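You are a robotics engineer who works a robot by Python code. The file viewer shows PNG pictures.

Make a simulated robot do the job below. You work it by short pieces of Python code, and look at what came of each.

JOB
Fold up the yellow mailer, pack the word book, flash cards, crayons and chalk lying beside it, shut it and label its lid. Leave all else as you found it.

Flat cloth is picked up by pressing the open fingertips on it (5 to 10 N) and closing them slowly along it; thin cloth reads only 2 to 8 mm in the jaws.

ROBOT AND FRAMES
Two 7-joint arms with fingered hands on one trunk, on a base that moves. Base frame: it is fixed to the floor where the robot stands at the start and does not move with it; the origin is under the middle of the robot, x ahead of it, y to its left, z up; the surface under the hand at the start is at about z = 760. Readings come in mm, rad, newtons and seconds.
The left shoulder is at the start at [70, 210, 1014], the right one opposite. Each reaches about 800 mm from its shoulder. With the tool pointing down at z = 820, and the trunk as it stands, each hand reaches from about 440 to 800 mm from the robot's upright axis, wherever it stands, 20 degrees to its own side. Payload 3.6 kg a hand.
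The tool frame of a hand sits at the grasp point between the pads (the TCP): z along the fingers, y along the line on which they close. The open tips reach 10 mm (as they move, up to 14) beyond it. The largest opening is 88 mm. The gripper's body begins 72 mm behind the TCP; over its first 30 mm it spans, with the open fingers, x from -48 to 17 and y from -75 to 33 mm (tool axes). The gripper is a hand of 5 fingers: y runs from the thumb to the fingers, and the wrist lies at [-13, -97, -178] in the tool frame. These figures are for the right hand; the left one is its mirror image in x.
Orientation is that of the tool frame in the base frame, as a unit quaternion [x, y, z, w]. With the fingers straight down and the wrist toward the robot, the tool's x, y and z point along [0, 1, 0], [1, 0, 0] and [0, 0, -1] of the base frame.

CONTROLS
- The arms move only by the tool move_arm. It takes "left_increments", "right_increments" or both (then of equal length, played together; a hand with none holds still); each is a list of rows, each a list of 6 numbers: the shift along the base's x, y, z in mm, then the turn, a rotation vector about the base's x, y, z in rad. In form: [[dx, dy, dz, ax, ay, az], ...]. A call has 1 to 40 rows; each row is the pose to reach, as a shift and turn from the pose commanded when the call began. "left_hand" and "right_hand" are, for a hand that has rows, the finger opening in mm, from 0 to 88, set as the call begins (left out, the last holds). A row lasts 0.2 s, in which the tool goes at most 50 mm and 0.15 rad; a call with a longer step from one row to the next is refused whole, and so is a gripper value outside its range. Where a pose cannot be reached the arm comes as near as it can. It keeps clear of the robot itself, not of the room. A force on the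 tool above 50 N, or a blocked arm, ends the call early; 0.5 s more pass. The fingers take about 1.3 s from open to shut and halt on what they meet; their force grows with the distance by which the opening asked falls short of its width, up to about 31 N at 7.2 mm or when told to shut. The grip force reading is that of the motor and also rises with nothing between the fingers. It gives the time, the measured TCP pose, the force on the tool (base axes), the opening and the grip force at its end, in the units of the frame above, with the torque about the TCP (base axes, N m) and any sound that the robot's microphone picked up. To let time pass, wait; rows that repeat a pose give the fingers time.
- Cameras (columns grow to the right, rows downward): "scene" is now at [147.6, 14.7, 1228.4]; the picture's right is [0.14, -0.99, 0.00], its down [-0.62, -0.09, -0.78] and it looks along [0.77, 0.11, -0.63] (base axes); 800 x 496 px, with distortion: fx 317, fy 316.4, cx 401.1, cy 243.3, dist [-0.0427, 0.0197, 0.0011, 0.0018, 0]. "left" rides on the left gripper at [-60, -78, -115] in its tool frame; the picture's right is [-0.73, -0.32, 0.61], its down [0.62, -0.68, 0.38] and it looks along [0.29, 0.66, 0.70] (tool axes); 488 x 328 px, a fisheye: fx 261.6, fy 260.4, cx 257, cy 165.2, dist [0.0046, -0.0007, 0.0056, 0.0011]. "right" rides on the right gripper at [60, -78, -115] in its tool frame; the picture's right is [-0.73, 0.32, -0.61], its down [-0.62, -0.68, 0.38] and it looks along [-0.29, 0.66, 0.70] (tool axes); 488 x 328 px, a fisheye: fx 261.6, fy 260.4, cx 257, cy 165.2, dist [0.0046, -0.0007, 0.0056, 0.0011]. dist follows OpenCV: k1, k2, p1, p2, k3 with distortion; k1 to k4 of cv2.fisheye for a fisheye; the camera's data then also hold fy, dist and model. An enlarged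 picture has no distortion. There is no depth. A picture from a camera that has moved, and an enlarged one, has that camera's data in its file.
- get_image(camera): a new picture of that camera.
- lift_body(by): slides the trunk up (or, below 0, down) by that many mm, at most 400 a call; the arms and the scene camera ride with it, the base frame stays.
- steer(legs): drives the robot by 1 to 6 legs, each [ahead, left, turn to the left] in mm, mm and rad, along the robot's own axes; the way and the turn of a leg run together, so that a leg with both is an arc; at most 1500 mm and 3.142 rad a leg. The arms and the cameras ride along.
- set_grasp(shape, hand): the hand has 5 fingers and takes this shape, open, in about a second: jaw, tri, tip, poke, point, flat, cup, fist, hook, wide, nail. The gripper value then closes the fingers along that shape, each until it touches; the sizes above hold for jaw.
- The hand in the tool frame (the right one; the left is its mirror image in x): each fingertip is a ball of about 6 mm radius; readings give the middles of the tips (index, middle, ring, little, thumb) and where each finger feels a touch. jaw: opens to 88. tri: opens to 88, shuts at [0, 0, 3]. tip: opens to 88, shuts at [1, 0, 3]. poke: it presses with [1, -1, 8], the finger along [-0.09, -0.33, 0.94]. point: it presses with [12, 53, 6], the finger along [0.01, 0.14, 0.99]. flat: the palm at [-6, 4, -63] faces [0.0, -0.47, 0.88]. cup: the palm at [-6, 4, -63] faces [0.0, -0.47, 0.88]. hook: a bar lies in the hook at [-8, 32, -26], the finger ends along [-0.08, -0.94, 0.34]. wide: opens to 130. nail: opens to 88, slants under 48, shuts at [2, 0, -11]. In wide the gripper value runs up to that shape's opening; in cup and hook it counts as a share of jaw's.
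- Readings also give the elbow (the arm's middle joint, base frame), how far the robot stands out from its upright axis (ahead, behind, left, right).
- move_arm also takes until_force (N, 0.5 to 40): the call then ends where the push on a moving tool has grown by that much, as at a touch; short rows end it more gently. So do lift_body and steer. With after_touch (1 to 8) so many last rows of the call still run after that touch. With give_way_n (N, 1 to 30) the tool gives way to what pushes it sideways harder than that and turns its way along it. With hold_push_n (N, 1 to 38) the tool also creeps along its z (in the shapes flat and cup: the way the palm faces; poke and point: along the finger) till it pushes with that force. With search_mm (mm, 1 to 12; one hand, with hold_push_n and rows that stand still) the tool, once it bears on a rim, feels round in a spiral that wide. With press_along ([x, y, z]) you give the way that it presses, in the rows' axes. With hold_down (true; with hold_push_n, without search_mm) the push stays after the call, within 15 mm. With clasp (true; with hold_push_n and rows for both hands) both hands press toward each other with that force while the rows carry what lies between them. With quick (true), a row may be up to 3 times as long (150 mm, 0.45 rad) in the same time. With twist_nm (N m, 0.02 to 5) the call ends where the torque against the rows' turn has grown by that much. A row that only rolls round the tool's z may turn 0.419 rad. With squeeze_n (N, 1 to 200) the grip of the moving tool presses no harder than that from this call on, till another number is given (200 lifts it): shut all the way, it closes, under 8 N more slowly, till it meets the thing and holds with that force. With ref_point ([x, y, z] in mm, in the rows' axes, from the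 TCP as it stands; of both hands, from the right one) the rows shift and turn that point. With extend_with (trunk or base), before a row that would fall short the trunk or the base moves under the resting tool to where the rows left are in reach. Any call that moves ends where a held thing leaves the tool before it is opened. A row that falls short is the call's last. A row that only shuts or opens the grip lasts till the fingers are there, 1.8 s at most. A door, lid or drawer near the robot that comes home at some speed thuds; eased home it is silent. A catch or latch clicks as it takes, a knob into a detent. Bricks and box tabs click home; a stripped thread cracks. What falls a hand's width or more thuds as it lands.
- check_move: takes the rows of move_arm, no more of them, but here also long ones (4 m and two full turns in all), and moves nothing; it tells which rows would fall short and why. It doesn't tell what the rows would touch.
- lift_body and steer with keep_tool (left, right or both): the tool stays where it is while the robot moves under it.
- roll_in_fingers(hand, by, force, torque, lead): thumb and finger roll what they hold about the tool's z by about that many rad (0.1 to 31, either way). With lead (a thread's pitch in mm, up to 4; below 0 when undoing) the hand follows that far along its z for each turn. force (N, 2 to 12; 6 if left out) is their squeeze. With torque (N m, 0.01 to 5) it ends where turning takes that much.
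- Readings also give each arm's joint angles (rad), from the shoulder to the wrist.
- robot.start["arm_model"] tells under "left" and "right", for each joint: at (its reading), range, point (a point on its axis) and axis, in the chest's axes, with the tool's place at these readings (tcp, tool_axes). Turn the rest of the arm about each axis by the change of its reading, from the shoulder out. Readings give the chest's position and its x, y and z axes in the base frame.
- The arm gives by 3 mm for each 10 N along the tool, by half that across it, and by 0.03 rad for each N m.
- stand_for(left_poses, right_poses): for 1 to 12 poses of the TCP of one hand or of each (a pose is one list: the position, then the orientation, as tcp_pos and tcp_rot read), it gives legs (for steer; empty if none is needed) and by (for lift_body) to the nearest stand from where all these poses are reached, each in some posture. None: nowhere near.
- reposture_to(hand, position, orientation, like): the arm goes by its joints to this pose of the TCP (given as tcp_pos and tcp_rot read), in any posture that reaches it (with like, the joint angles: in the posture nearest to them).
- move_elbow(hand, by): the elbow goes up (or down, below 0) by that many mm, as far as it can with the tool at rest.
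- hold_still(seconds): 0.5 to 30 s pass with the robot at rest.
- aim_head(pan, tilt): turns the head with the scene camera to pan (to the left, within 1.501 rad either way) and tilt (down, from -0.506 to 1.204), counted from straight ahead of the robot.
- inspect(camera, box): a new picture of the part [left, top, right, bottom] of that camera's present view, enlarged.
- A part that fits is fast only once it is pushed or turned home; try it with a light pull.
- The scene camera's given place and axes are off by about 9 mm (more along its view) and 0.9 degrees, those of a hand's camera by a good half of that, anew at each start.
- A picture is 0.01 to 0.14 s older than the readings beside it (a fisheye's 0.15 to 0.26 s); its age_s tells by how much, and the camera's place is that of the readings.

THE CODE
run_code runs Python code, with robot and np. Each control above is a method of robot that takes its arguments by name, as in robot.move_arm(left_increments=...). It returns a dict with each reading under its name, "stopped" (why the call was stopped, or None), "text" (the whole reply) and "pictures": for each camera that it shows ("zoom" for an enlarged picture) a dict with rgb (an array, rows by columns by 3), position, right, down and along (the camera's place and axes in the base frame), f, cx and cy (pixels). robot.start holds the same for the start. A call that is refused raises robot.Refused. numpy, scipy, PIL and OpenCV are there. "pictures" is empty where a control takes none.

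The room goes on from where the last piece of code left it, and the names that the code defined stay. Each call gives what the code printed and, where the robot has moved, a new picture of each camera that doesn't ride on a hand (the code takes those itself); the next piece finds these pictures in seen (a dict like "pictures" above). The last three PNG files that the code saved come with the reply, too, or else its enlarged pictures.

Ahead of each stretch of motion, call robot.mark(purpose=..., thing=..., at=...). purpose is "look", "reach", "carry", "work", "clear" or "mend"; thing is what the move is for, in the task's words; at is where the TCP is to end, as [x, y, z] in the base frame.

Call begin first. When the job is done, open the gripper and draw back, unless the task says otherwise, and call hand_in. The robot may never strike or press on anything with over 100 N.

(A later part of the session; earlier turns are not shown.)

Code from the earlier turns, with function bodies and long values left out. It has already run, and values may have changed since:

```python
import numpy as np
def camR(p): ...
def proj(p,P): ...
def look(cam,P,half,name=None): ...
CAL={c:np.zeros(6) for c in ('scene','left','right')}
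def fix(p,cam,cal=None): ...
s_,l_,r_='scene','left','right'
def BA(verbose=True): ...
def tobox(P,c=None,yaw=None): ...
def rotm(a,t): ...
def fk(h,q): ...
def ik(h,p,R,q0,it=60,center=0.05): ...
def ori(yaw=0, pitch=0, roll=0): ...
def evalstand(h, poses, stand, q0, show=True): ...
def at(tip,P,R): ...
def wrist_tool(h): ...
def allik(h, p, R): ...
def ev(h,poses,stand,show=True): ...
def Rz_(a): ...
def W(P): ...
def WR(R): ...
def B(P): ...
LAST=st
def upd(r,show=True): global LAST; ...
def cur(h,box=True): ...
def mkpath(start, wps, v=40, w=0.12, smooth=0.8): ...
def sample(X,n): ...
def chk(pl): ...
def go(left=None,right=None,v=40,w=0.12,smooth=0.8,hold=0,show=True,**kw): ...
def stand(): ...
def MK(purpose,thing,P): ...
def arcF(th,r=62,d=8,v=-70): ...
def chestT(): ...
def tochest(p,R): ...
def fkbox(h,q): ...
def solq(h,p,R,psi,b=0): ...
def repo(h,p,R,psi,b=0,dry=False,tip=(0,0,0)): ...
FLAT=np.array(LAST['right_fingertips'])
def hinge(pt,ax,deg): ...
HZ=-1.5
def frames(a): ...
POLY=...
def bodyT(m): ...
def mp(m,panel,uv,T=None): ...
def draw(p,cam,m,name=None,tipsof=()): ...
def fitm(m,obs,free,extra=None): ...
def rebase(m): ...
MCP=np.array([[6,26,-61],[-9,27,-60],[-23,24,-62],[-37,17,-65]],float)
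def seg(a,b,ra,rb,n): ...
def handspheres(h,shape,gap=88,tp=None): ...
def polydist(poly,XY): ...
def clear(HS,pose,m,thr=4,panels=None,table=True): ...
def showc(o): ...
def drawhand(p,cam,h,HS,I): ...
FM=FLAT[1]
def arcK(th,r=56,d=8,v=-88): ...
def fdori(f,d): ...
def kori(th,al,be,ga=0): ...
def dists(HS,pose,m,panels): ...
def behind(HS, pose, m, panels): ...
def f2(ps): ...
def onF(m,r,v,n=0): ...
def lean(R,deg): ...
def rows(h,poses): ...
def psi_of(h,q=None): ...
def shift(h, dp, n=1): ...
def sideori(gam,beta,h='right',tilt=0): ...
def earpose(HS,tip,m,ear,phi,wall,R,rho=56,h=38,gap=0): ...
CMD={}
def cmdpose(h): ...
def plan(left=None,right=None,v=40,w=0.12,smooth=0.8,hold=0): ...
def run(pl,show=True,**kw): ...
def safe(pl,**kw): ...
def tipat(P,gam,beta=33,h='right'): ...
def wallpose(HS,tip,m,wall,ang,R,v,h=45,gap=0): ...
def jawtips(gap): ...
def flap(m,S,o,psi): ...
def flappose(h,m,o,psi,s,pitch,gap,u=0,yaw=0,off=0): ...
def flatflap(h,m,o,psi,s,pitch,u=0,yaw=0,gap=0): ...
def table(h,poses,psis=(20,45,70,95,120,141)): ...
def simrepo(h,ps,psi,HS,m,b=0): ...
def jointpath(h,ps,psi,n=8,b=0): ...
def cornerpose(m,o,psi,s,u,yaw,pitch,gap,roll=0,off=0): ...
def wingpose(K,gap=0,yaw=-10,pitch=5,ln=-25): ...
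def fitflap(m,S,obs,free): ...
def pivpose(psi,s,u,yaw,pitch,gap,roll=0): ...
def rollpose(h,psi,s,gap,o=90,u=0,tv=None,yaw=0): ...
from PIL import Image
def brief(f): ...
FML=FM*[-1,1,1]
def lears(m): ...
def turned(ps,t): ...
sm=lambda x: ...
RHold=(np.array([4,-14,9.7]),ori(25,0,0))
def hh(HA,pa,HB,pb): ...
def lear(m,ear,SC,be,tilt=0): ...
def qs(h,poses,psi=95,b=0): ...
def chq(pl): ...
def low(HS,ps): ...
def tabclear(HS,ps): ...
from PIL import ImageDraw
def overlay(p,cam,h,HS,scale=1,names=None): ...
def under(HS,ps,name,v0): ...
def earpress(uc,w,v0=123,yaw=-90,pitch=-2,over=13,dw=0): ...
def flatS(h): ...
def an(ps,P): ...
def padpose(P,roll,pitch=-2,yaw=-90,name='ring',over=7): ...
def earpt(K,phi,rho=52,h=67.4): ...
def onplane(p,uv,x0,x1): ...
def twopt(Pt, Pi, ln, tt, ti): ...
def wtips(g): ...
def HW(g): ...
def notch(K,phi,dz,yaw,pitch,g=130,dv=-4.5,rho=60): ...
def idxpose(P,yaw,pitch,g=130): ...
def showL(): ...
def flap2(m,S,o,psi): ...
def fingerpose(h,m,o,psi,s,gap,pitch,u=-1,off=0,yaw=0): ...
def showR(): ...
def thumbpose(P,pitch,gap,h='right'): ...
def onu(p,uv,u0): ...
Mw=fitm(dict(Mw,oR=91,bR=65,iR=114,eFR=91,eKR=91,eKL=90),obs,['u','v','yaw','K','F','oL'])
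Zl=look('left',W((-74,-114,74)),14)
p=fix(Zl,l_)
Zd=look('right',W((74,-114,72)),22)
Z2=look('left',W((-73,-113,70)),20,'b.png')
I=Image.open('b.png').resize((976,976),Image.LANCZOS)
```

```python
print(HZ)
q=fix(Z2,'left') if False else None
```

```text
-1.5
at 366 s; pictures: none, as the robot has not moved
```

```python
print(CAL)
def dz(Z,cam,m,name,k=2,panels=None,extra=None):
    q=fix(Z,cam); I=Image.fromarray(Z['rgb']); I=I.resize((I.width*k,I.height*k),Image.LANCZOS); d=ImageDraw.Draw(I); T=frames(m)
    polys=list(POLY.items())+[('base',[(a,b*s),(a,(b+4.5)*s),(a+31,(b+4.5)*s),(a+31,b*s)]) for a in (-56,25) for b in (109.5,) for s in (1,-1)]
    for kk,poly in polys:
        if panels and kk not in panels: continue
        P=W(mp(m,kk,poly+[poly[0]],T)); P=np.concatenate([np.linspace(P[i],P[i+1],8) for i in range(len(P)-1)]); uv=proj(q,P)
        if np.isfinite(uv).all(): d.line([tuple((x+0.5)*k) for x in uv],fill=(0,60,255),width=1)
    I.save(name); return I
Z2=look('left',W((-60,-108,45)),34,'b.png')
m=dict(Mw); m['bR']=75; m['iR']=104
dz(Z2,'l_',m,'b.png',2,['base','bR','iR','oR','F'])
I=Image.fromarray(Z2['rgb']).resize((976,976),Image.LANCZOS); I.save('a.png')
```

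```text
{'scene': array([-1.95,  4.44,  2.03,  0.01,  0.02,  0.01]), 'left': array([ 0.12, -0.21,  4.71,  0.01, -0.  ,  0.  ]), 'right': array([-2.38,  0.7 , -8.3 ,  0.  , -0.01, -0.01])}
Traceback (most recent call last):
  File "code172", line 12, in <module>
    dz(Z2,'l_',m,'b.png',2,['base','bR','iR','oR','F'])
    ~~^^^^^^^^^^^^^^^^^^^^^^^^^^^^^^^^^^^^^^^^^^^^^^^^^
  File "code172", line 3, in dz
    q=fix(Z,cam); I=Image.fromarray(Z['rgb']); I=I.resize((I.width*k,I.height*k),Image.LANCZOS); d=ImageDraw.Draw(I); T=frames(m)
  File "code10", line 5, in fix
    c=(CAL if cal is None else cal)[cam]; R=camR(p)
      ~~~~~~~~~~~~~~~~~~~~~~~~~~~~~^^^^^
KeyError: 'l_'
at 366 s; pictures: b.png
```

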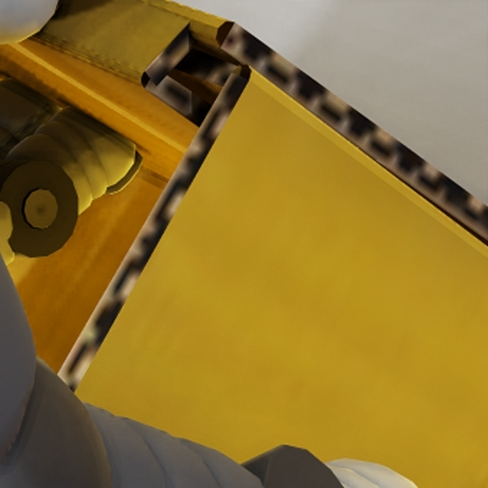

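```python
print(s_,l_,r_)
Z2=look('left',W((-10,-108,15)),26,'b.png')
dz(Z2,'left',m,'b.png',2,['base','bR','iR','oR','F'])
a=Z2['rgb'].astype(float); a=np.clip((a/255)**0.7*1.25*255,0,255).astype(np.uint8)
I=Image.fromarray(a).resize((976,976),Image.LANCZOS); I.save('a.png')
```

```text
scene left right
at 366 s; pictures: b.png, a.png
```

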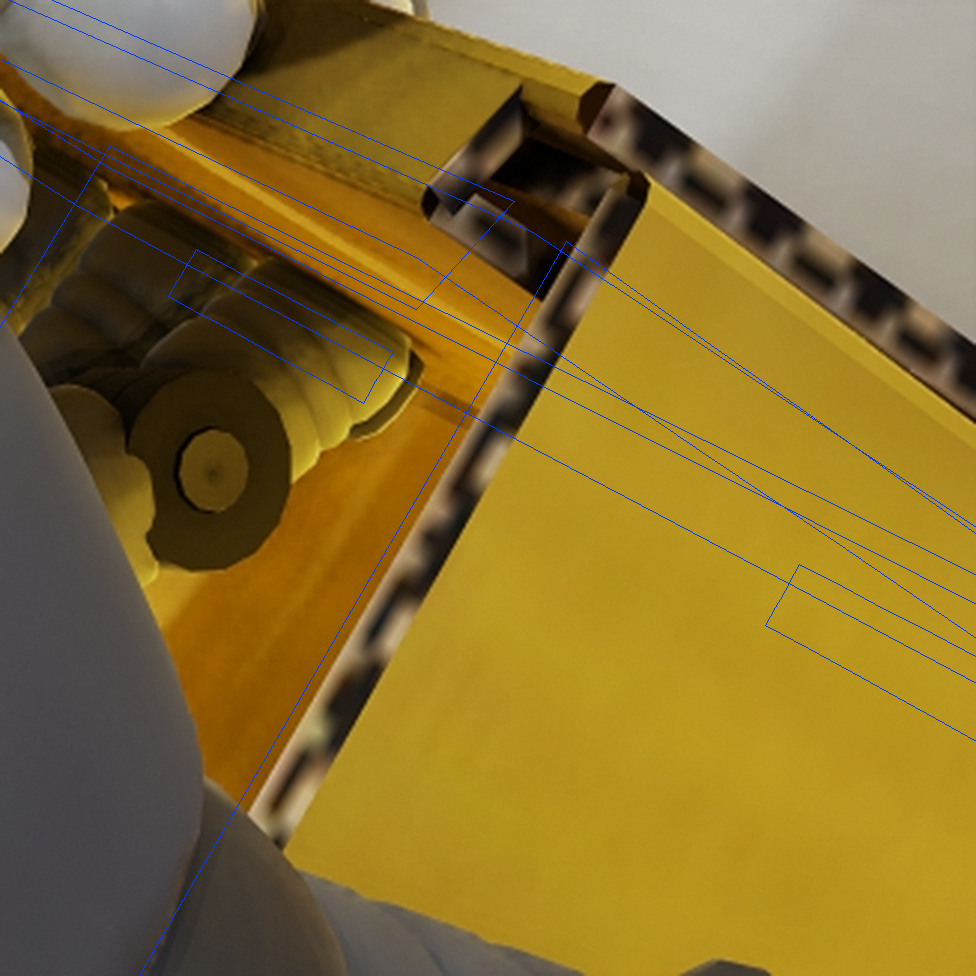

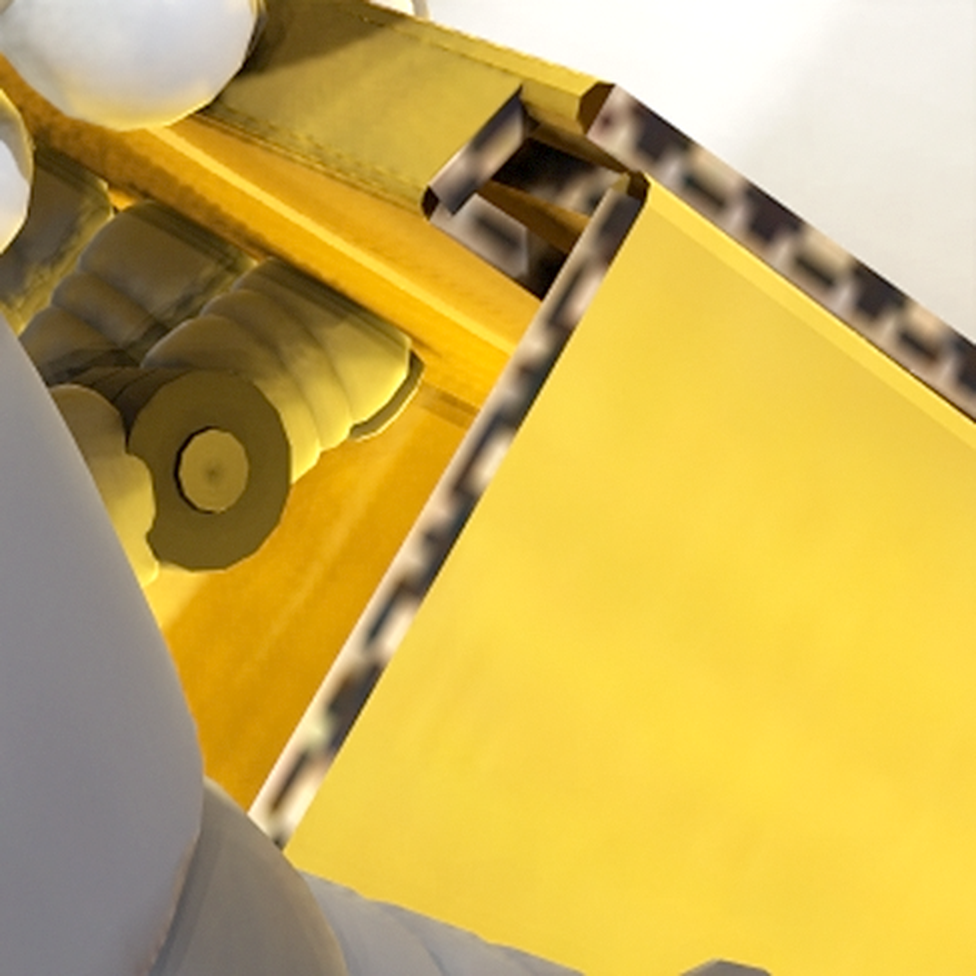

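```python
pL,RL=cmdpose('left'); pR,RR=cmdpose('right'); print(pL,cur('left')[0],pR,cur('right')[0])
MK('work','inner wall of the mailer',pL+[0,0,-4])
pl={'left':[(pL+[0,0,-d],RL) for d in (1,2,3,4,4,4)],'right':[(pR,RR)]*6}
r=run(pl,squeeze_n=12); showL(); showR()
Z2=look('left',W((-73,-113,70)),24,'b.png')
```

```text
[ -89.1  -103.95   66.8 ] [ -87.18 -104.91   78.3 ] [  -5.43 -116.25   31.89] [  -3.99 -114.58   38.5 ]
t 367.4 stopped: None base [180.1, -302.2, 0.078] chest z 1252.0
  L box [ -89.2 -106.1   76.9] ypr [-32.8  13.9   0.3] F [-0.8  3.7 32.4] gap 51.2 grip 0.1 q [0.021, 0.272, -1.061, 2.033, -0.496, -1.185, 0.859]
  R box [  -7.3 -114.8   35.9] ypr [ 93.2 -20.3  -0.5] F [ 2.5  0.1 13.1] gap 11.7 grip 12.0 q [1.089, 0.37, -1.726, 1.457, 1.353, -0.993, -0.791]
  > left_mean force: [-3.6, 4.03, 33.36]
  > left_touch: [-, [6.9, 31.5, 9.4], -, -, -]
  > right_mean force: [2.37, 0.63, 12.15]
  > right_touch: [[4.1, 4.9, 2.4], [-7.9, 5.3, 5.1], [-22.7, 2.6, 2.3], -, [0.2, -7.2, -0.8]]
  > left joints allow a turn about the tool's z of: [2.094, -0.698]
  > right joints allow a turn about the tool's z of: [1.222, -1.222]
   tips [[-67.1, -126.6, 81.3], [-58.0, -114.5, 81.0], [-114.5, -90.1, 65.7]] Fbox [-0.8  3.7 32.4] tool [[-5.3, 29.9, 2.8], [-0.3, -31.7, 3.7]]
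   Rtips [[-12.1, -107.9, 31.0], [0.1, -106.1, 30.8], [-7.2, -125.3, 38.2]] Fbox [ 2.5  0.1 13.1] []
at 367 s; pictures: scene, b.png
```

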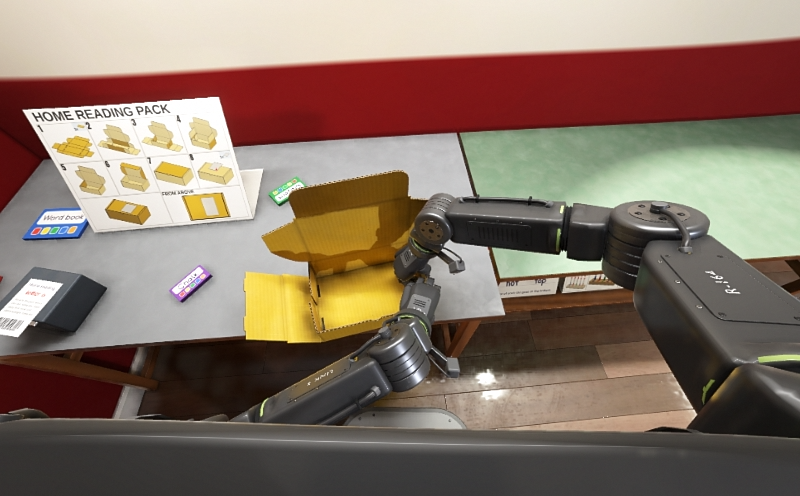

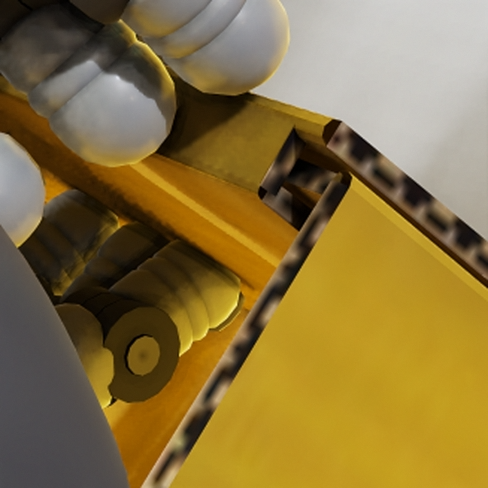

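```python
pL,RL=cmdpose('left'); pR,RR=cmdpose('right')
MK('work','inner wall of the mailer',pR)
pl={'right':[(pR,RR)]*6}
r=run(pl,squeeze_n=31,right_hand=0); showL(); showR()
print(r.keys())
Z2=look('left',W((-73,-113,70)),24,'b.png')
Z3=look('right',W((-10,-113,50)),120,'c.png')
```

```text
t 368.7 stopped: None base [180.1, -302.1, 0.078] chest z 1252.0
  L box [ -87.6 -106.4   75.8] ypr [-32.8  13.7   0.2] F [ 1.2  5.2 32.8] gap 50.6 grip 0.1 q [0.021, 0.272, -1.059, 2.033, -0.492, -1.187, 0.859]
  R box [  -7.1 -114.4   35.7] ypr [ 93.3 -20.1  -0.3] F [ 1.6  0.2 12.1] gap 9.2 grip 30.6 q [1.087, 0.372, -1.724, 1.456, 1.36, -0.991, -0.799]
  > left_mean force: [-2.11, 5.41, 32.25]
  > left_touch: [-, [5.8, 30.6, 8.5], -, -, -]
  > right_mean force: [1.79, 0.97, 11.72]
  > right_touch: [[5.3, 4.9, 3.0], [-9.1, 5.9, 6.2], [-25.1, 1.9, 0.4], -, [0.4, -6.2, -0.8]]
  > right joints allow a turn about the tool's z of: [1.222, -1.222]
   tips [[-65.5, -126.9, 80.1], [-56.1, -114.2, 79.8], [-112.9, -90.4, 64.7]] Fbox [ 1.2  5.2 32.8] tool [[-5.3, 29.9, 2.8], [-0.3, -31.7, 3.7]]
   Rtips [[-12.3, -108.0, 31.0], [0.2, -105.7, 30.6], [-6.9, -122.9, 37.5]] Fbox [ 1.6  0.2 12.1] []
dict_keys(['stopped', 'text', 'clock', 'left_tcp_pos', 'left_tcp_rot', 'left_force', 'left_mean force', 'left_ft_torque', 'left_finger_gap', 'left_grip_force', 'left_shape', 'left_fingertips', 'left_touch', 'left_joint angles', 'left_elbow', 'right_tcp_pos', 'right_tcp_rot', 'right_force', 'right_mean force', 'right_ft_torque', 'right_finger_gap', 'right_grip_force', 'right_shape', 'right_fingertips', 'right_touch', 'right_joint angles', 'right_elbow', "right joints allow a turn about the tool's z of", 'trunk travel left (down, up)', 'robot x, y, heading', 'stands out', 'chest position', 'chest axes',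 'head pan, tilt', 'pictures'])
at 369 s; pictures: scene, b.png, c.png
```

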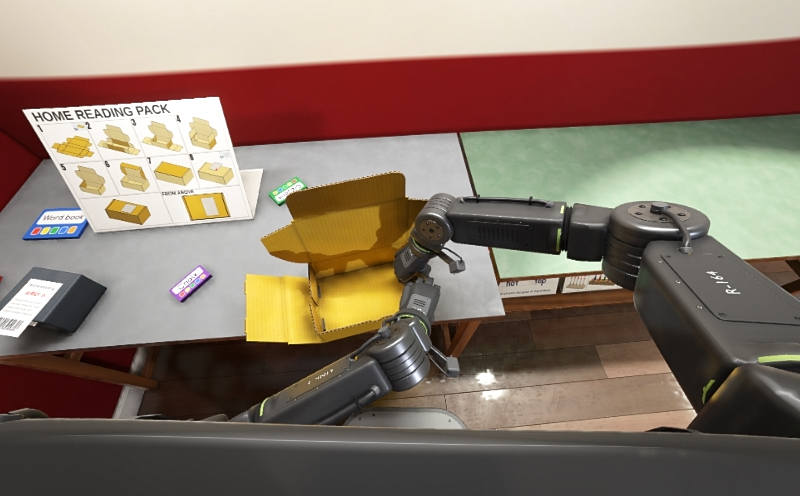

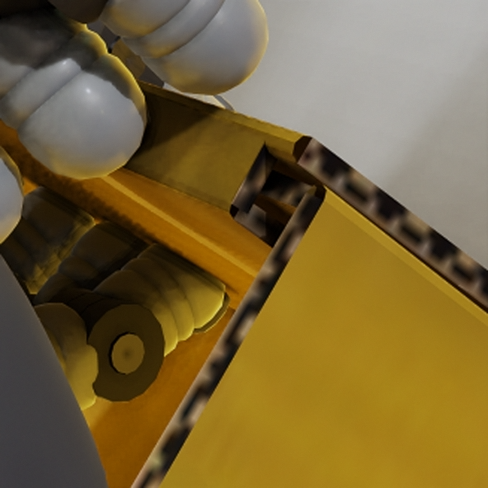

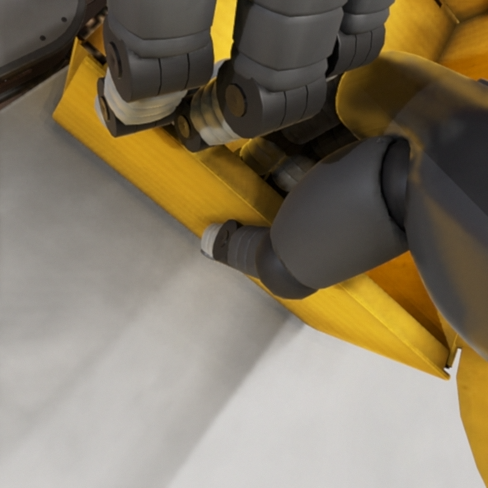

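```python
def touches(h):
    p,R=cur(h); out=[]
    for t in LAST[h+'_touch']:
        out.append(None if t is None or isinstance(t,str) else np.round(p+R@np.array(t),1).tolist())
    return out
print(LAST['left_touch'])
print(touches('left'),touches('right'))
Zs=look('scene',W((20,-100,30)),45,'a.png')
Z3=look('right',W((70,-113,70)),30,'c.png')
```

```text
[None, [5.8, 30.6, 8.5], None, None, None]
[None, [-57.8, -118.7, 74.8], None, None, None] [[-12.6, -111.1, 31.2], [1.8, -110.5, 27.9], [17.9, -111.3, 34.8], None, [-7.2, -120.0, 38.6]]
at 369 s; pictures: a.png, c.png
```

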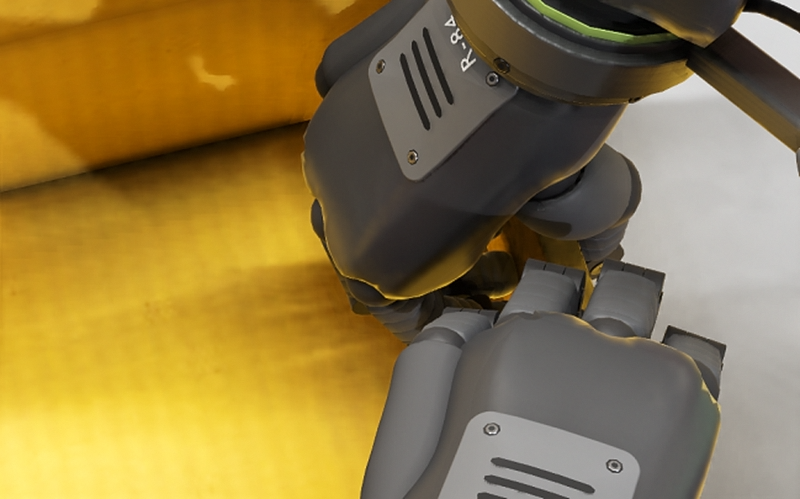

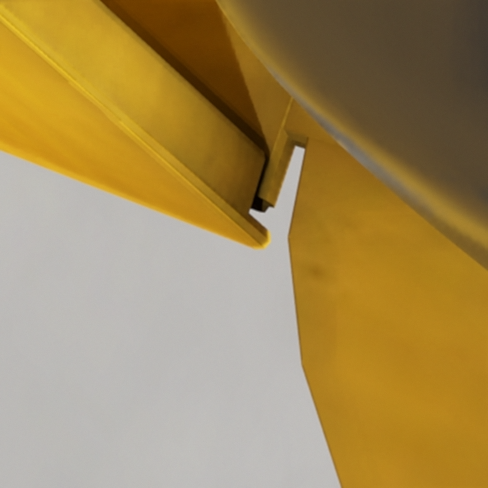

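```python
pL,RL=cmdpose('left'); pR,RR=cmdpose('right'); pLm,_=cur('left'); pRm,_=cur('right')
MK('clear','inner wall of the mailer',pLm+[0,0,8])
pl=plan(left=[(pLm+[0,0,8],RL,8)],right=[(pRm+[0,0,-1],RR,2)],hold=1)
r=run(pl); showL(); showR()
Z2=look('left',W((-73,-113,70)),24,'b.png')
```

```text
t 371.5 stopped: None base [180.1, -302.2, 0.078] chest z 1251.6
  L box [ -87.8 -107.4   83.5] ypr [-33.2  11.1   0.1] F [ 0.3  0.3 -0.4] gap 50.4 grip 0.0 q [0.035, 0.258, -1.049, 2.061, -0.433, -1.248, 0.81]
  R box [  -7.3 -114.7   36.4] ypr [ 92.9 -20.1  -0. ] F [1.6 0.3 6.9] gap 9.2 grip 31.0 q [1.091, 0.375, -1.726, 1.473, 1.349, -0.998, -0.773]
  > right_touch: [[5.5, 5.0, 2.6], [-8.0, 6.4, 6.1], [-23.2, 3.2, 1.1], -, [-0.2, -5.6, -1.0]]
  > left joints allow a turn about the tool's z of: [2.094, -0.698]
  > right joints allow a turn about the tool's z of: [0.698, -1.222]
   tips [[-65.6, -128.1, 86.5], [-57.3, -116.8, 86.8], [-113.3, -91.0, 73.8]] Fbox [ 0.3  0.3 -0.4] tool [[-5.3, 29.9, 2.8], [-0.3, -31.7, 3.7]]
   Rtips [[-12.5, -108.3, 31.7], [0.0, -106.1, 31.3], [-8.4, -123.5, 38.4]] Fbox [1.6 0.3 6.9] []
at 371 s; pictures: scene, b.png
```

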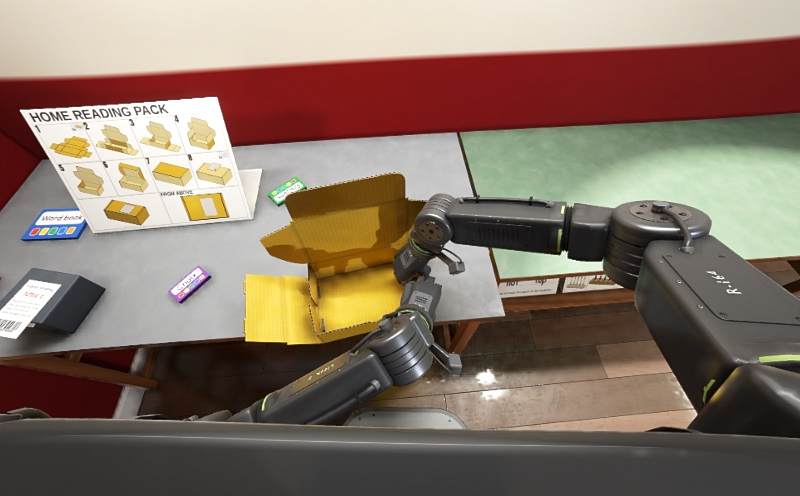

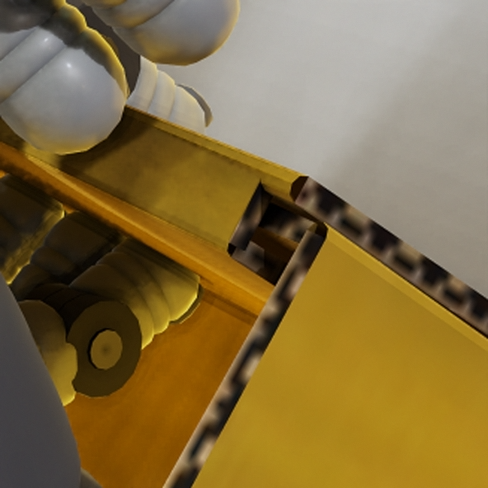

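```python
pRm,RR=cur('right'); CMD['right']=None
pl={'right':[(pRm+[0,0,1.5],RR)]*5}
r=run(pl,right_hand=22); showR(); print(touches('right'))
Z2=look('left',W((-53,-113,50)),34,'b.png')
```

```text
t 373.7 stopped: None base [180.1, -302.2, 0.078] chest z 1251.5
  L box [ -88.  -107.2   83. ] ypr [-33.2  11.1   0.1] F [ 0.3 -0.3 -0.5] gap 50.4 grip 0.1 q [0.035, 0.258, -1.049, 2.059, -0.433, -1.248, 0.81]
  R box [  -8.3 -115.6   33.7] ypr [ 92.8 -20.9   0.2] F [ 0.2 -0.7 -0.5] gap 22.3 grip 0.0 q [1.091, 0.368, -1.731, 1.471, 1.337, -1.002, -0.761]
  > left_mean force: [0.16, -0.16, 0.11]
  > right_mean force: [0.32, -0.13, 0.47]
  > right joints allow a turn about the tool's z of: [0.873, -1.222]
   Rtips [[-14.1, -101.4, 23.9], [0.7, -100.3, 25.2], [-7.6, -133.3, 38.5]] Fbox [ 0.2 -0.7 -0.5] []
Traceback (most recent call last):
  File "code178", line 3, in <module>
    r=run(pl,right_hand=22); showR(); print(touches('right'))
                                            ~~~~~~~^^^^^^^^^
  File "code176", line 3, in touches
    for t in LAST[h+'_touch']:
             ~~~~^^^^^^^^^^^^
KeyError: 'right_touch'
at 374 s; pictures: scene
```

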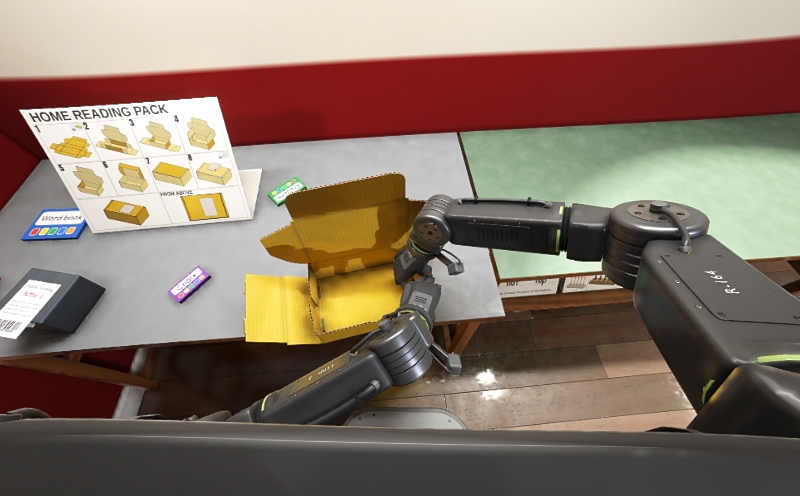

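```python
def touches(h):
    p,R=cur(h); out=[]
    for t in LAST.get(h+'_touch',[]):
        out.append(None if t is None or isinstance(t,str) else np.round(p+R@np.array(t),1).tolist())
    return out
def big(Z,name,k=2,g=0.8,gain=1.1):
    a=Z['rgb'].astype(float); a=np.clip((a/255)**g*gain*255,0,255).astype(np.uint8)
    I=Image.fromarray(a); I.resize((I.width*k,I.height*k),Image.LANCZOS).save(name)
Z2=look('left',W((-20,-113,25)),30); big(Z2,'b.png')
Z3=look('right',W((0,-113,50)),110); big(Z3,'c.png')
```

```text
at 374 s; pictures: b.png, c.png
```

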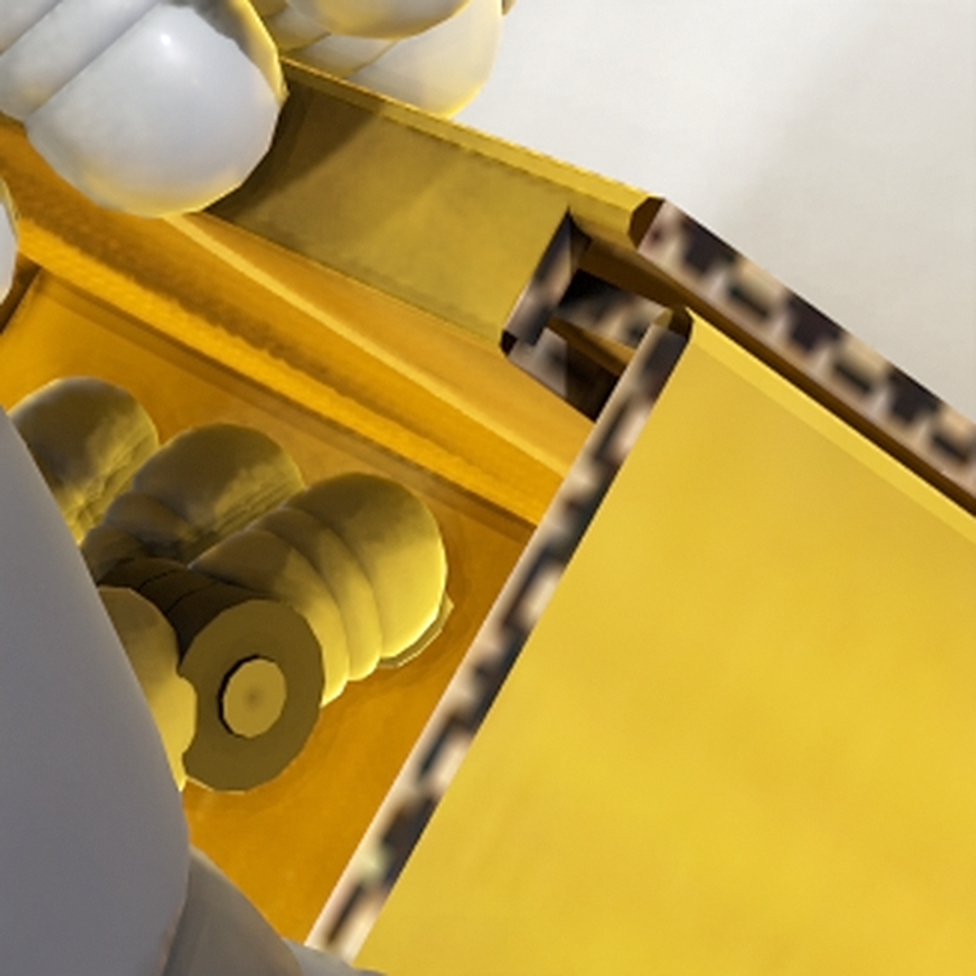

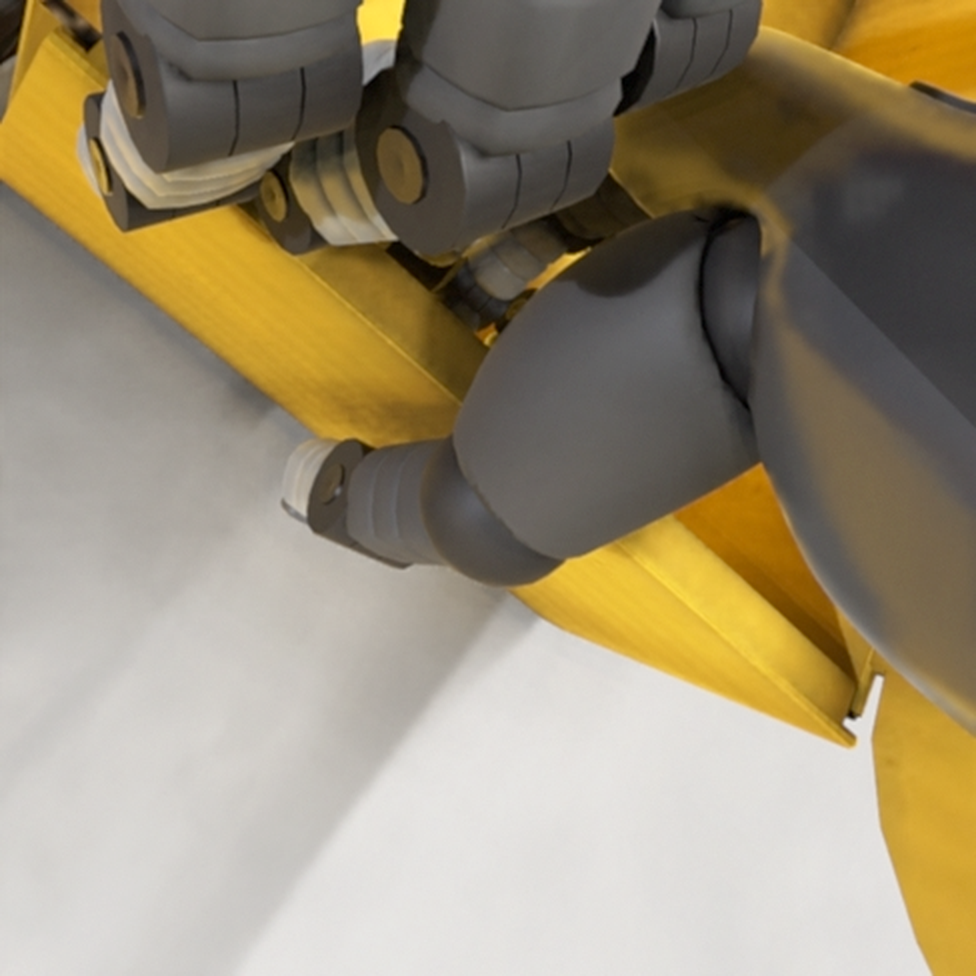

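```python
keys=set()
for k,v in list(globals().items()):
    if isinstance(v,dict) and 'text' in v and isinstance(v['text'],str):
        keys|=set(v.keys())
        ex=[l for l in v['text'].split('\n') if any(w in l.lower() for w in ('sound','heard','click','micro'))]
        print(k,v.get('clock'),ex)
print(keys)
print(robot.start['text'][:1500])
print([a for a in dir(robot) if not a.startswith('_')])
```

```text
r 373.7 []
LAST 373.7 []
rr None []
{'clock', 'left_force', 'left_shape', 'left fingertips at the last pose, as now bent (base frame)', 'left_mean force', 'left_tcp_pos', 'robot x, y, heading', 'text', "right joints allow a turn about the tool's z of", 'right_mean force', 'right_tcp_rot', 'right_fingertips', 'right_joint angles', 'head pan, tilt', 'stands out', 'left_ft_torque', 'right_finger_gap', 'chest axes', 'right_grip_force', 'stopped', 'left_joint angles', 'left_elbow', 'left_tcp_rot', 'right_ft_torque', 'chest position', 'left_grip_force', 'pictures', 'right_force', 'left_finger_gap', 'right_shape', 'right_elbow', 'trunk travel left (down, up)', 'every row is in reach', 'right_tcp_pos', 'left_fingertips'}
clock: 0.0
left_tcp_pos: [392.6, 306.0, 964.0]
left_tcp_rot: [0.707, 0.707, -0.001, -0.001]
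left_force: [0.0, 0.0, -1.1]
left_ft_torque: [0.0, -0.02, 0.02]
left_finger_gap: 87.7
left_grip_force: 0.1
left_shape: jaw
left_fingertips: [[-5.1, 49.3, 1.5], [9.2, 49.3, 2.7], [23.2, 49.8, -0.1], [35.9, 48.4, -15.9], [-0.5, -50.3, 1.1]]
left_joint angles: [0.091, 1.677, 0.387, 2.365, 1.511, -1.388, 0.848]
left_elbow: [89.6, 511.5, 1060.1]
right_tcp_pos: [564.0, -66.5, 985.6]
right_tcp_rot: [0.708, 0.707, -0.002, 0.0]
right_force: [-0.9, -0.2, -1.1]
right_ft_torque: [0.02, 0.03, -0.01]
right_finger_gap: 87.8
right_grip_force: 0.0
right_shape: jaw
right_fingertips: [[4.5, 48.3, 1.8], [-9.0, 50.4, 3.4], [-23.1, 50.1, 0.6], [-35.5, 47.5, -15.9], [0.0, -49.9, 1.2]]
right_joint angles: [1.991, 0.517, -1.642, 1.682, -1.791, 1.412, -1.95]
right_elbow: [329.3, -338.1, 1125.6]
trunk travel left (down, up): [-550.0, 390.0]
robot x, y, heading: [-0.3, 0.0, -0.001]
stands out: [628.0, 267.0, 585.0, 399.0]
chest position: [3.3, 1.1, 1013.7]
chest axes: [[1.0, 0.0, -0.0023], [0.0, 1.0, -0.0009], [0.0023, 0.0009, 1.0]]
head pan, tilt: [0.141, 0.679]
['Refused', 'start']
at 374 s; pictures: none, as the robot has not moved
```

```python
pLm,RL=cur('left'); pRm,RR=cur('right'); CMD['right']=None; CMD['left']=None
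MK('work','inner wall of the mailer',[-87,-103,76])
Lp=[(np.array([pLm[0],v,w]),RL) for v,w in ((-105.5,83),(-103.8,82.5),(-103,81.5),(-103,80),(-103,78),(-103,75),(-103,72),(-103,69),(-103,66),(-103,63.5),(-103,63.5),(-103,63.5))]
pl={'left':Lp,'right':[(pRm+[0,0.8,0],RR)]*len(Lp)}
r=run(pl,right_hand=0,squeeze_n=6); showL(); showR(); print(touches('left'),touches('right'))
Z2=look('left',W((-53,-113,50)),34); big(Z2,'b.png')
```

```text
t 376.5 stopped: None base [180.1, -302.2, 0.078] chest z 1252.6
  L box [ -88.1 -103.2   77. ] ypr [-32.9  13.5   0.1] F [-1.7  3.6 33.2] gap 51.2 grip 0.1 q [0.012, 0.281, -1.049, 2.044, -0.485, -1.182, 0.846]
  R box [  -7.4 -114.    34.9] ypr [ 92.8 -20.6   0.1] F [ 3.6 -2.3  0.1] gap 8.2 grip 6.4 q [1.087, 0.367, -1.728, 1.457, 1.347, -0.998, -0.777]
  > left_mean force: [-2.37, 3.16, 31.22]
  > left_touch: [-, [5.8, 30.6, 8.4], -, -, -]
  > right_mean force: [3.22, -1.24, 0.01]
  > right_touch: [[4.8, 4.4, 4.2], [-9.1, 3.3, 5.0], [-23.4, 1.3, 1.8], -, [0.2, -20.7, -31.4]]
  > left joints allow a turn about the tool's z of: [2.094, -0.698]
  > right joints allow a turn about the tool's z of: [1.222, -1.222]
   tips [[-65.0, -124.9, 80.3], [-57.7, -112.5, 82.1], [-113.4, -87.2, 66.0]] Fbox [-1.7  3.6 33.2] tool [[-5.7, 31.1, 4.0], [-0.3, -31.7, 3.7]]
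   Rtips [[-12.1, -109.7, 28.7], [2.8, -108.4, 30.1], [-6.1, -126.9, 37.1]] Fbox [ 3.6 -2.3  0.1] []
[None, [-58.3, -115.5, 76.0], None, None, None] [[-12.3, -111.6, 29.4], [1.6, -112.2, 29.0], [15.9, -112.3, 32.7], None, [-7.1, -122.3, 71.6]]
at 377 s; pictures: scene, b.png
```

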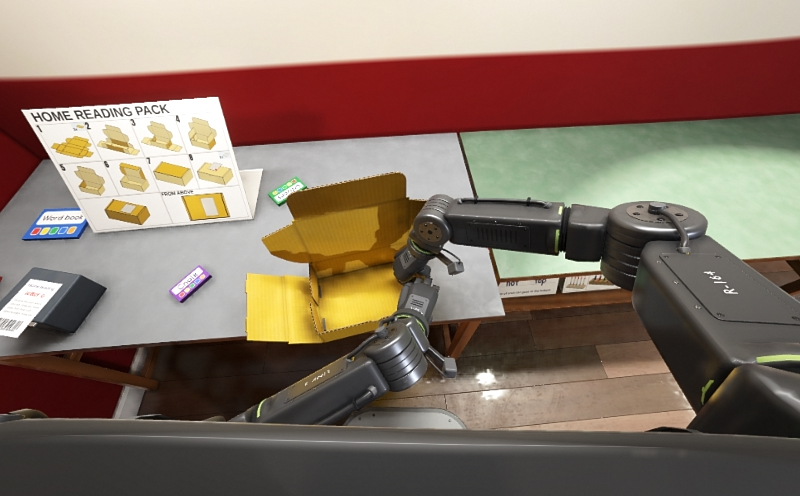

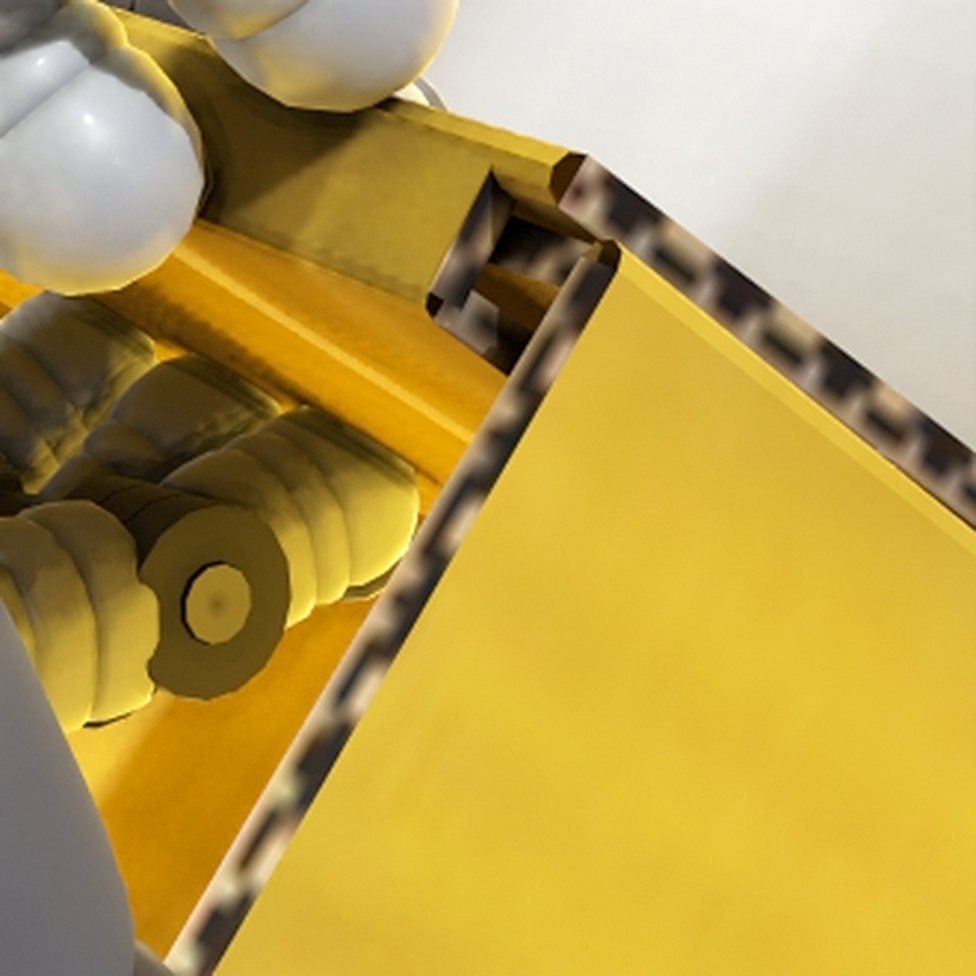

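```python
print(FLAT,FM,FML,RHold,MCP)
for k in POLY: print(k,POLY[k])
print(stand())
```

```text
[[  9.2  81.2 -21.2]
 [ -9.8  89.4 -15.5]
 [-28.   82.5 -20. ]
 [-45.8  64.2 -30.1]
 [ 33.4  47.8 -39.6]] [ -9.8  89.4 -15.5] [  9.8  89.4 -15.5] (array([  4. , -14. ,   9.7]), array([[-0.42,  0.91,  0.  ],
       [ 0.91,  0.42,  0.  ],
       [ 0.  ,  0.  , -1.  ]])) [[  6.  26. -61.]
 [ -9.  27. -60.]
 [-23.  24. -62.]
 [-37.  17. -65.]]
base [(-76.5, -118.5), (76.5, -118.5), (76.5, 118.5), (-76.5, 118.5)]
F [(-76.5, -116), (-151.5, -116), (-151.5, -10), (-143, -6), (-143, 6), (-151.5, 10), (-151.5, 116), (-76.5, 116)]
K [(76.5, -116), (151.7, -116), (151.7, 116), (76.5, 116)]
lid [(151.7, -107.5), (301.5, -107.5), (301.5, 107.5), (151.7, 107.5)]
tuck [(301.5, -103), (350, -103), (365, -97), (371.5, -83), (371.5, 83), (365, 97), (350, 103), (301.5, 103)]
eFL [(-79.5, 116), (-79.5, 184), (-83, 187.7), (-133.5, 187.7), (-146.5, 163), (-149.5, 116)]
eKL [(80, 116), (80, 184), (84, 187.7), (134, 187.7), (146.7, 163), (149.5, 116)]
wL [(155, 107.5), (157, 120), (163, 131), (177, 146), (196, 161), (217, 173.5), (272.5, 173.5), (295, 107.5)]
oL [(-78, 118.5), (-78, 194), (78, 194), (78, 118.5)]
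bL [(-74, 194), (-74, 200.5), (74, 200.5), (74, 194)]
iL [(-74, 200.5), (-71, 273.2), (71.5, 273.2), (74, 200.5)]
eFR [(-79.5, -116), (-79.5, -184), (-83, -187.7), (-133.5, -187.7), (-146.5, -163), (-149.5, -116)]
eKR [(80, -116), (80, -184), (84, -187.7), (134, -187.7), (146.7, -163), (149.5, -116)]
wR [(155, -107.5), (157, -120), (163, -131), (177, -146), (196, -161), (217, -173.5), (272.5, -173.5), (295, -107.5)]
oR [(-78, -118.5), (-78, -194), (78, -194), (78, -118.5)]
bR [(-74, -194), (-74, -200.5), (74, -200.5), (74, -194)]
iR [(-74, -200.5), (-71, -273.2), (71.5, -273.2), (74, -200.5)]
(np.float64(-414.7688333339004), np.float64(26.602121945718412), np.float64(-15.31124294448123), np.float64(490.7995829314417))
at 377 s; pictures: none, as the robot has not moved
```

```python
def stand_after(dyaw,piv=(-7,-115),sh=(0,0),z=None):
    s=stand(); a=np.radians(-dyaw); c,sn=np.cos(a),np.sin(a); d=np.array(s[:2])-np.array(piv)-np.array(sh)
    q=np.array([c*d[0]-sn*d[1],sn*d[0]+c*d[1]])+np.array(piv)
    return (q[0],q[1],s[2]-dyaw,s[3] if z is None else z)
Mw.update(bR=90,iR=90,oR=90,eFR=90,eKR=90)
def jawflap(m,o,psi,s,gap,pitch,yaw=0,u=0,show=True):
    mm=flap2(m,'L',o,psi) if psi>20 else flap(m,'L',o,psi); R=ori(-(90+yaw),pitch); HS=handspheres('left','jaw',gap)
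    P=mp(mm,'iL',[(u,200.5+s,-9.5),(u,200.5+s,-8.5)]); n=P[1]-P[0]; ps=at(jawtips(gap)[1]*[-1,1,1],P[0],R)
    for i in range(3):
        X,o_=behind(HS,ps,mm,['iL']); k=np.isin(HS[1],['thumb','thumb_tip','palm','wrist','cam'],invert=True); d=o_['iL'][k].max()
        ps=(ps[0]-n*d,R)
    if show: print(o,psi,'tcp',np.round(ps[0]),'mid',np.round(ps[0]+R@(jawtips(gap)[1]*[-1,1,1])),'thumb',np.round(ps[0]+R@jawtips(gap)[4]),showc(clear(HS,ps,mm,3)))
    return ps
seq=[jawflap(Mw,*a) for a in [(35,0,55,46,50),(55,0,55,46,45),(75,0,55,46,40),(90,0,55,60,35),(90,30,55,70,25),(90,60,55,70,15),(90,90,55,70,5),(88,110,52,70,0)]]
seq.append(thumbpose((0,124,60),-8,46,'left')); seq.append(thumbpose((0,126,42),-20,5,'left'))
for dy in (0,-10,-20):
    st=stand_after(dy); print(dy,np.round(st)); ev('left',seq,st)
```

```text
35 0 tcp [ -9. 267.  42.] mid [  0. 243.  60.] thumb [ -9. 281.  15.] middle/iL:0
55 0 tcp [ -9. 236.  86.] mid [  0. 210. 101.] thumb [ -9. 252.  61.] middle/iL:-0.1
75 0 tcp [ -9. 191. 115.] mid [  0. 164. 128.] thumb [ -9. 209.  91.] middle/iL:-0 middle_tip/iL:2.3 index/iL:2.5 ring/iL:2.8 index_tip/iL:3
90 0 tcp [ -9. 160. 120.] mid [  0. 126. 136.] thumb [ -9. 187.  95.] middle_tip/iL:-0 middle/iL:0.5 index_tip/iL:0.9 ring_tip/iL:1.7 index/iL:2.9
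90 30 tcp [ -9. 136. 120.] mid [  0.  97. 132.] thumb [ -9. 172.  99.] middle_tip/iL:0 index_tip/iL:1.1 ring_tip/iL:2.5
90 60 tcp [ -9. 115. 109.] mid [  0.  74. 115.] thumb [ -9. 154.  95.] middle_tip/iL:0 index_tip/iL:1 ring_tip/iL:2.9
90 90 tcp [ -9. 104.  90.] mid [ 0. 62. 88.] thumb [ -9. 144.  83.] middle_tip/iL:0 index_tip/iL:0.7 ring_tip/iL:3
88 110 tcp [ -9. 109.  77.] mid [ 0. 68. 72.] thumb [ -9. 150.  73.] middle_tip/iL:0 index_tip/iL:0.5 ring_tip/iL:2.9
0 [-415.   27.  -15.  491.]
    [ -9. 267.  42.] | - m-0.14 psi 113 [] | + m-0.14 psi 122 []
    [ -9. 236.  86.] | - m0.12 psi 99 [81..101] | + m0.18 psi 122 [81..128]
    [ -9. 191. 115.] | - m0.32 psi 86 [56..104] | + m0.46 psi 119 [56..128]
    [ -9. 160. 120.] | - m0.47 psi 83 [47..104] | + m0.65 psi 119 [47..128]
    [ -9. 136. 120.] | - m0.63 psi 86 [41..110] | + m0.63 psi 86 [41..128]
    [ -9. 115. 109.] | - m0.56 psi 74 [38..119] | + m0.56 psi 74 [38..126]
    [ -9. 104.  90.] | - m0.54 psi 74 [38..126] | + m0.54 psi 74 [38..126]
    [ -9. 109.  77.] | - m0.55 psi 77 [38..128] | + m0.55 psi 77 [38..128]
    [ 0. 94. 62.] | - m0.60 psi 86 [41..128] | + m0.43 psi 74 [41..122]
    [  0. 116.  42.] | - m0.64 psi 101 [50..128] | + m0.30 psi 74 [50..110]
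-10 [-433.  -46.   -5.  491.]
    [ -9. 267.  42.] out of reach
    [ -9. 236.  86.] | - m-0.12 psi 110 [] | + m-0.11 psi 122 []
    [ -9. 191. 115.] | - m0.15 psi 95 [74..101] | + m0.20 psi 119 [74..128]
    [ -9. 160. 120.] | - m0.29 psi 90 [59..104] | + m0.40 psi 119 [59..128]
    [ -9. 136. 120.] | - m0.48 psi 90 [50..110] | + m0.64 psi 113 [50..128]
    [ -9. 115. 109.] | - m0.66 psi 95 [47..119] | + m0.76 psi 104 [47..128]
    [ -9. 104.  90.] | - m0.75 psi 99 [45..128] | + m0.75 psi 99 [45..128]
    [ -9. 109.  77.] | - m0.75 psi 101 [47..128] | + m0.75 psi 101 [47..128]
    [ 0. 94. 62.] | - m0.75 psi 101 [47..128] | + m0.68 psi 101 [47..128]
    [  0. 116.  42.] | - m0.65 psi 104 [54..128] | + m0.50 psi 95 [54..128]
-20 [-439. -121.    5.  491.]
    [ -9. 267.  42.] out of reach
    [ -9. 236.  86.] out of reach
    [ -9. 191. 115.] | - m-0.13 psi 110 [] | + m-0.12 psi 122 []
    [ -9. 160. 120.] | - m0.08 psi 101 [90..104] | + m0.12 psi 122 [90..128]
    [ -9. 136. 120.] | - m0.29 psi 99 [65..110] | + m0.38 psi 122 [65..128]
    [ -9. 115. 109.] | - m0.47 psi 99 [56..119] | + m0.56 psi 110 [56..128]
    [ -9. 104.  90.] | - m0.62 psi 104 [54..128] | + m0.66 psi 108 [54..128]
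    [ -9. 109.  77.] | - m0.66 psi 108 [54..128] | + m0.66 psi 108 [54..128]
    [ 0. 94. 62.] | - m0.67 psi 104 [54..128] | + m0.67 psi 104 [54..128]
    [  0. 116.  42.] | - m0.60 psi 108 [56..128] | + m0.60 psi 108 [56..128]
at 377 s; pictures: none, as the robot has not moved
```

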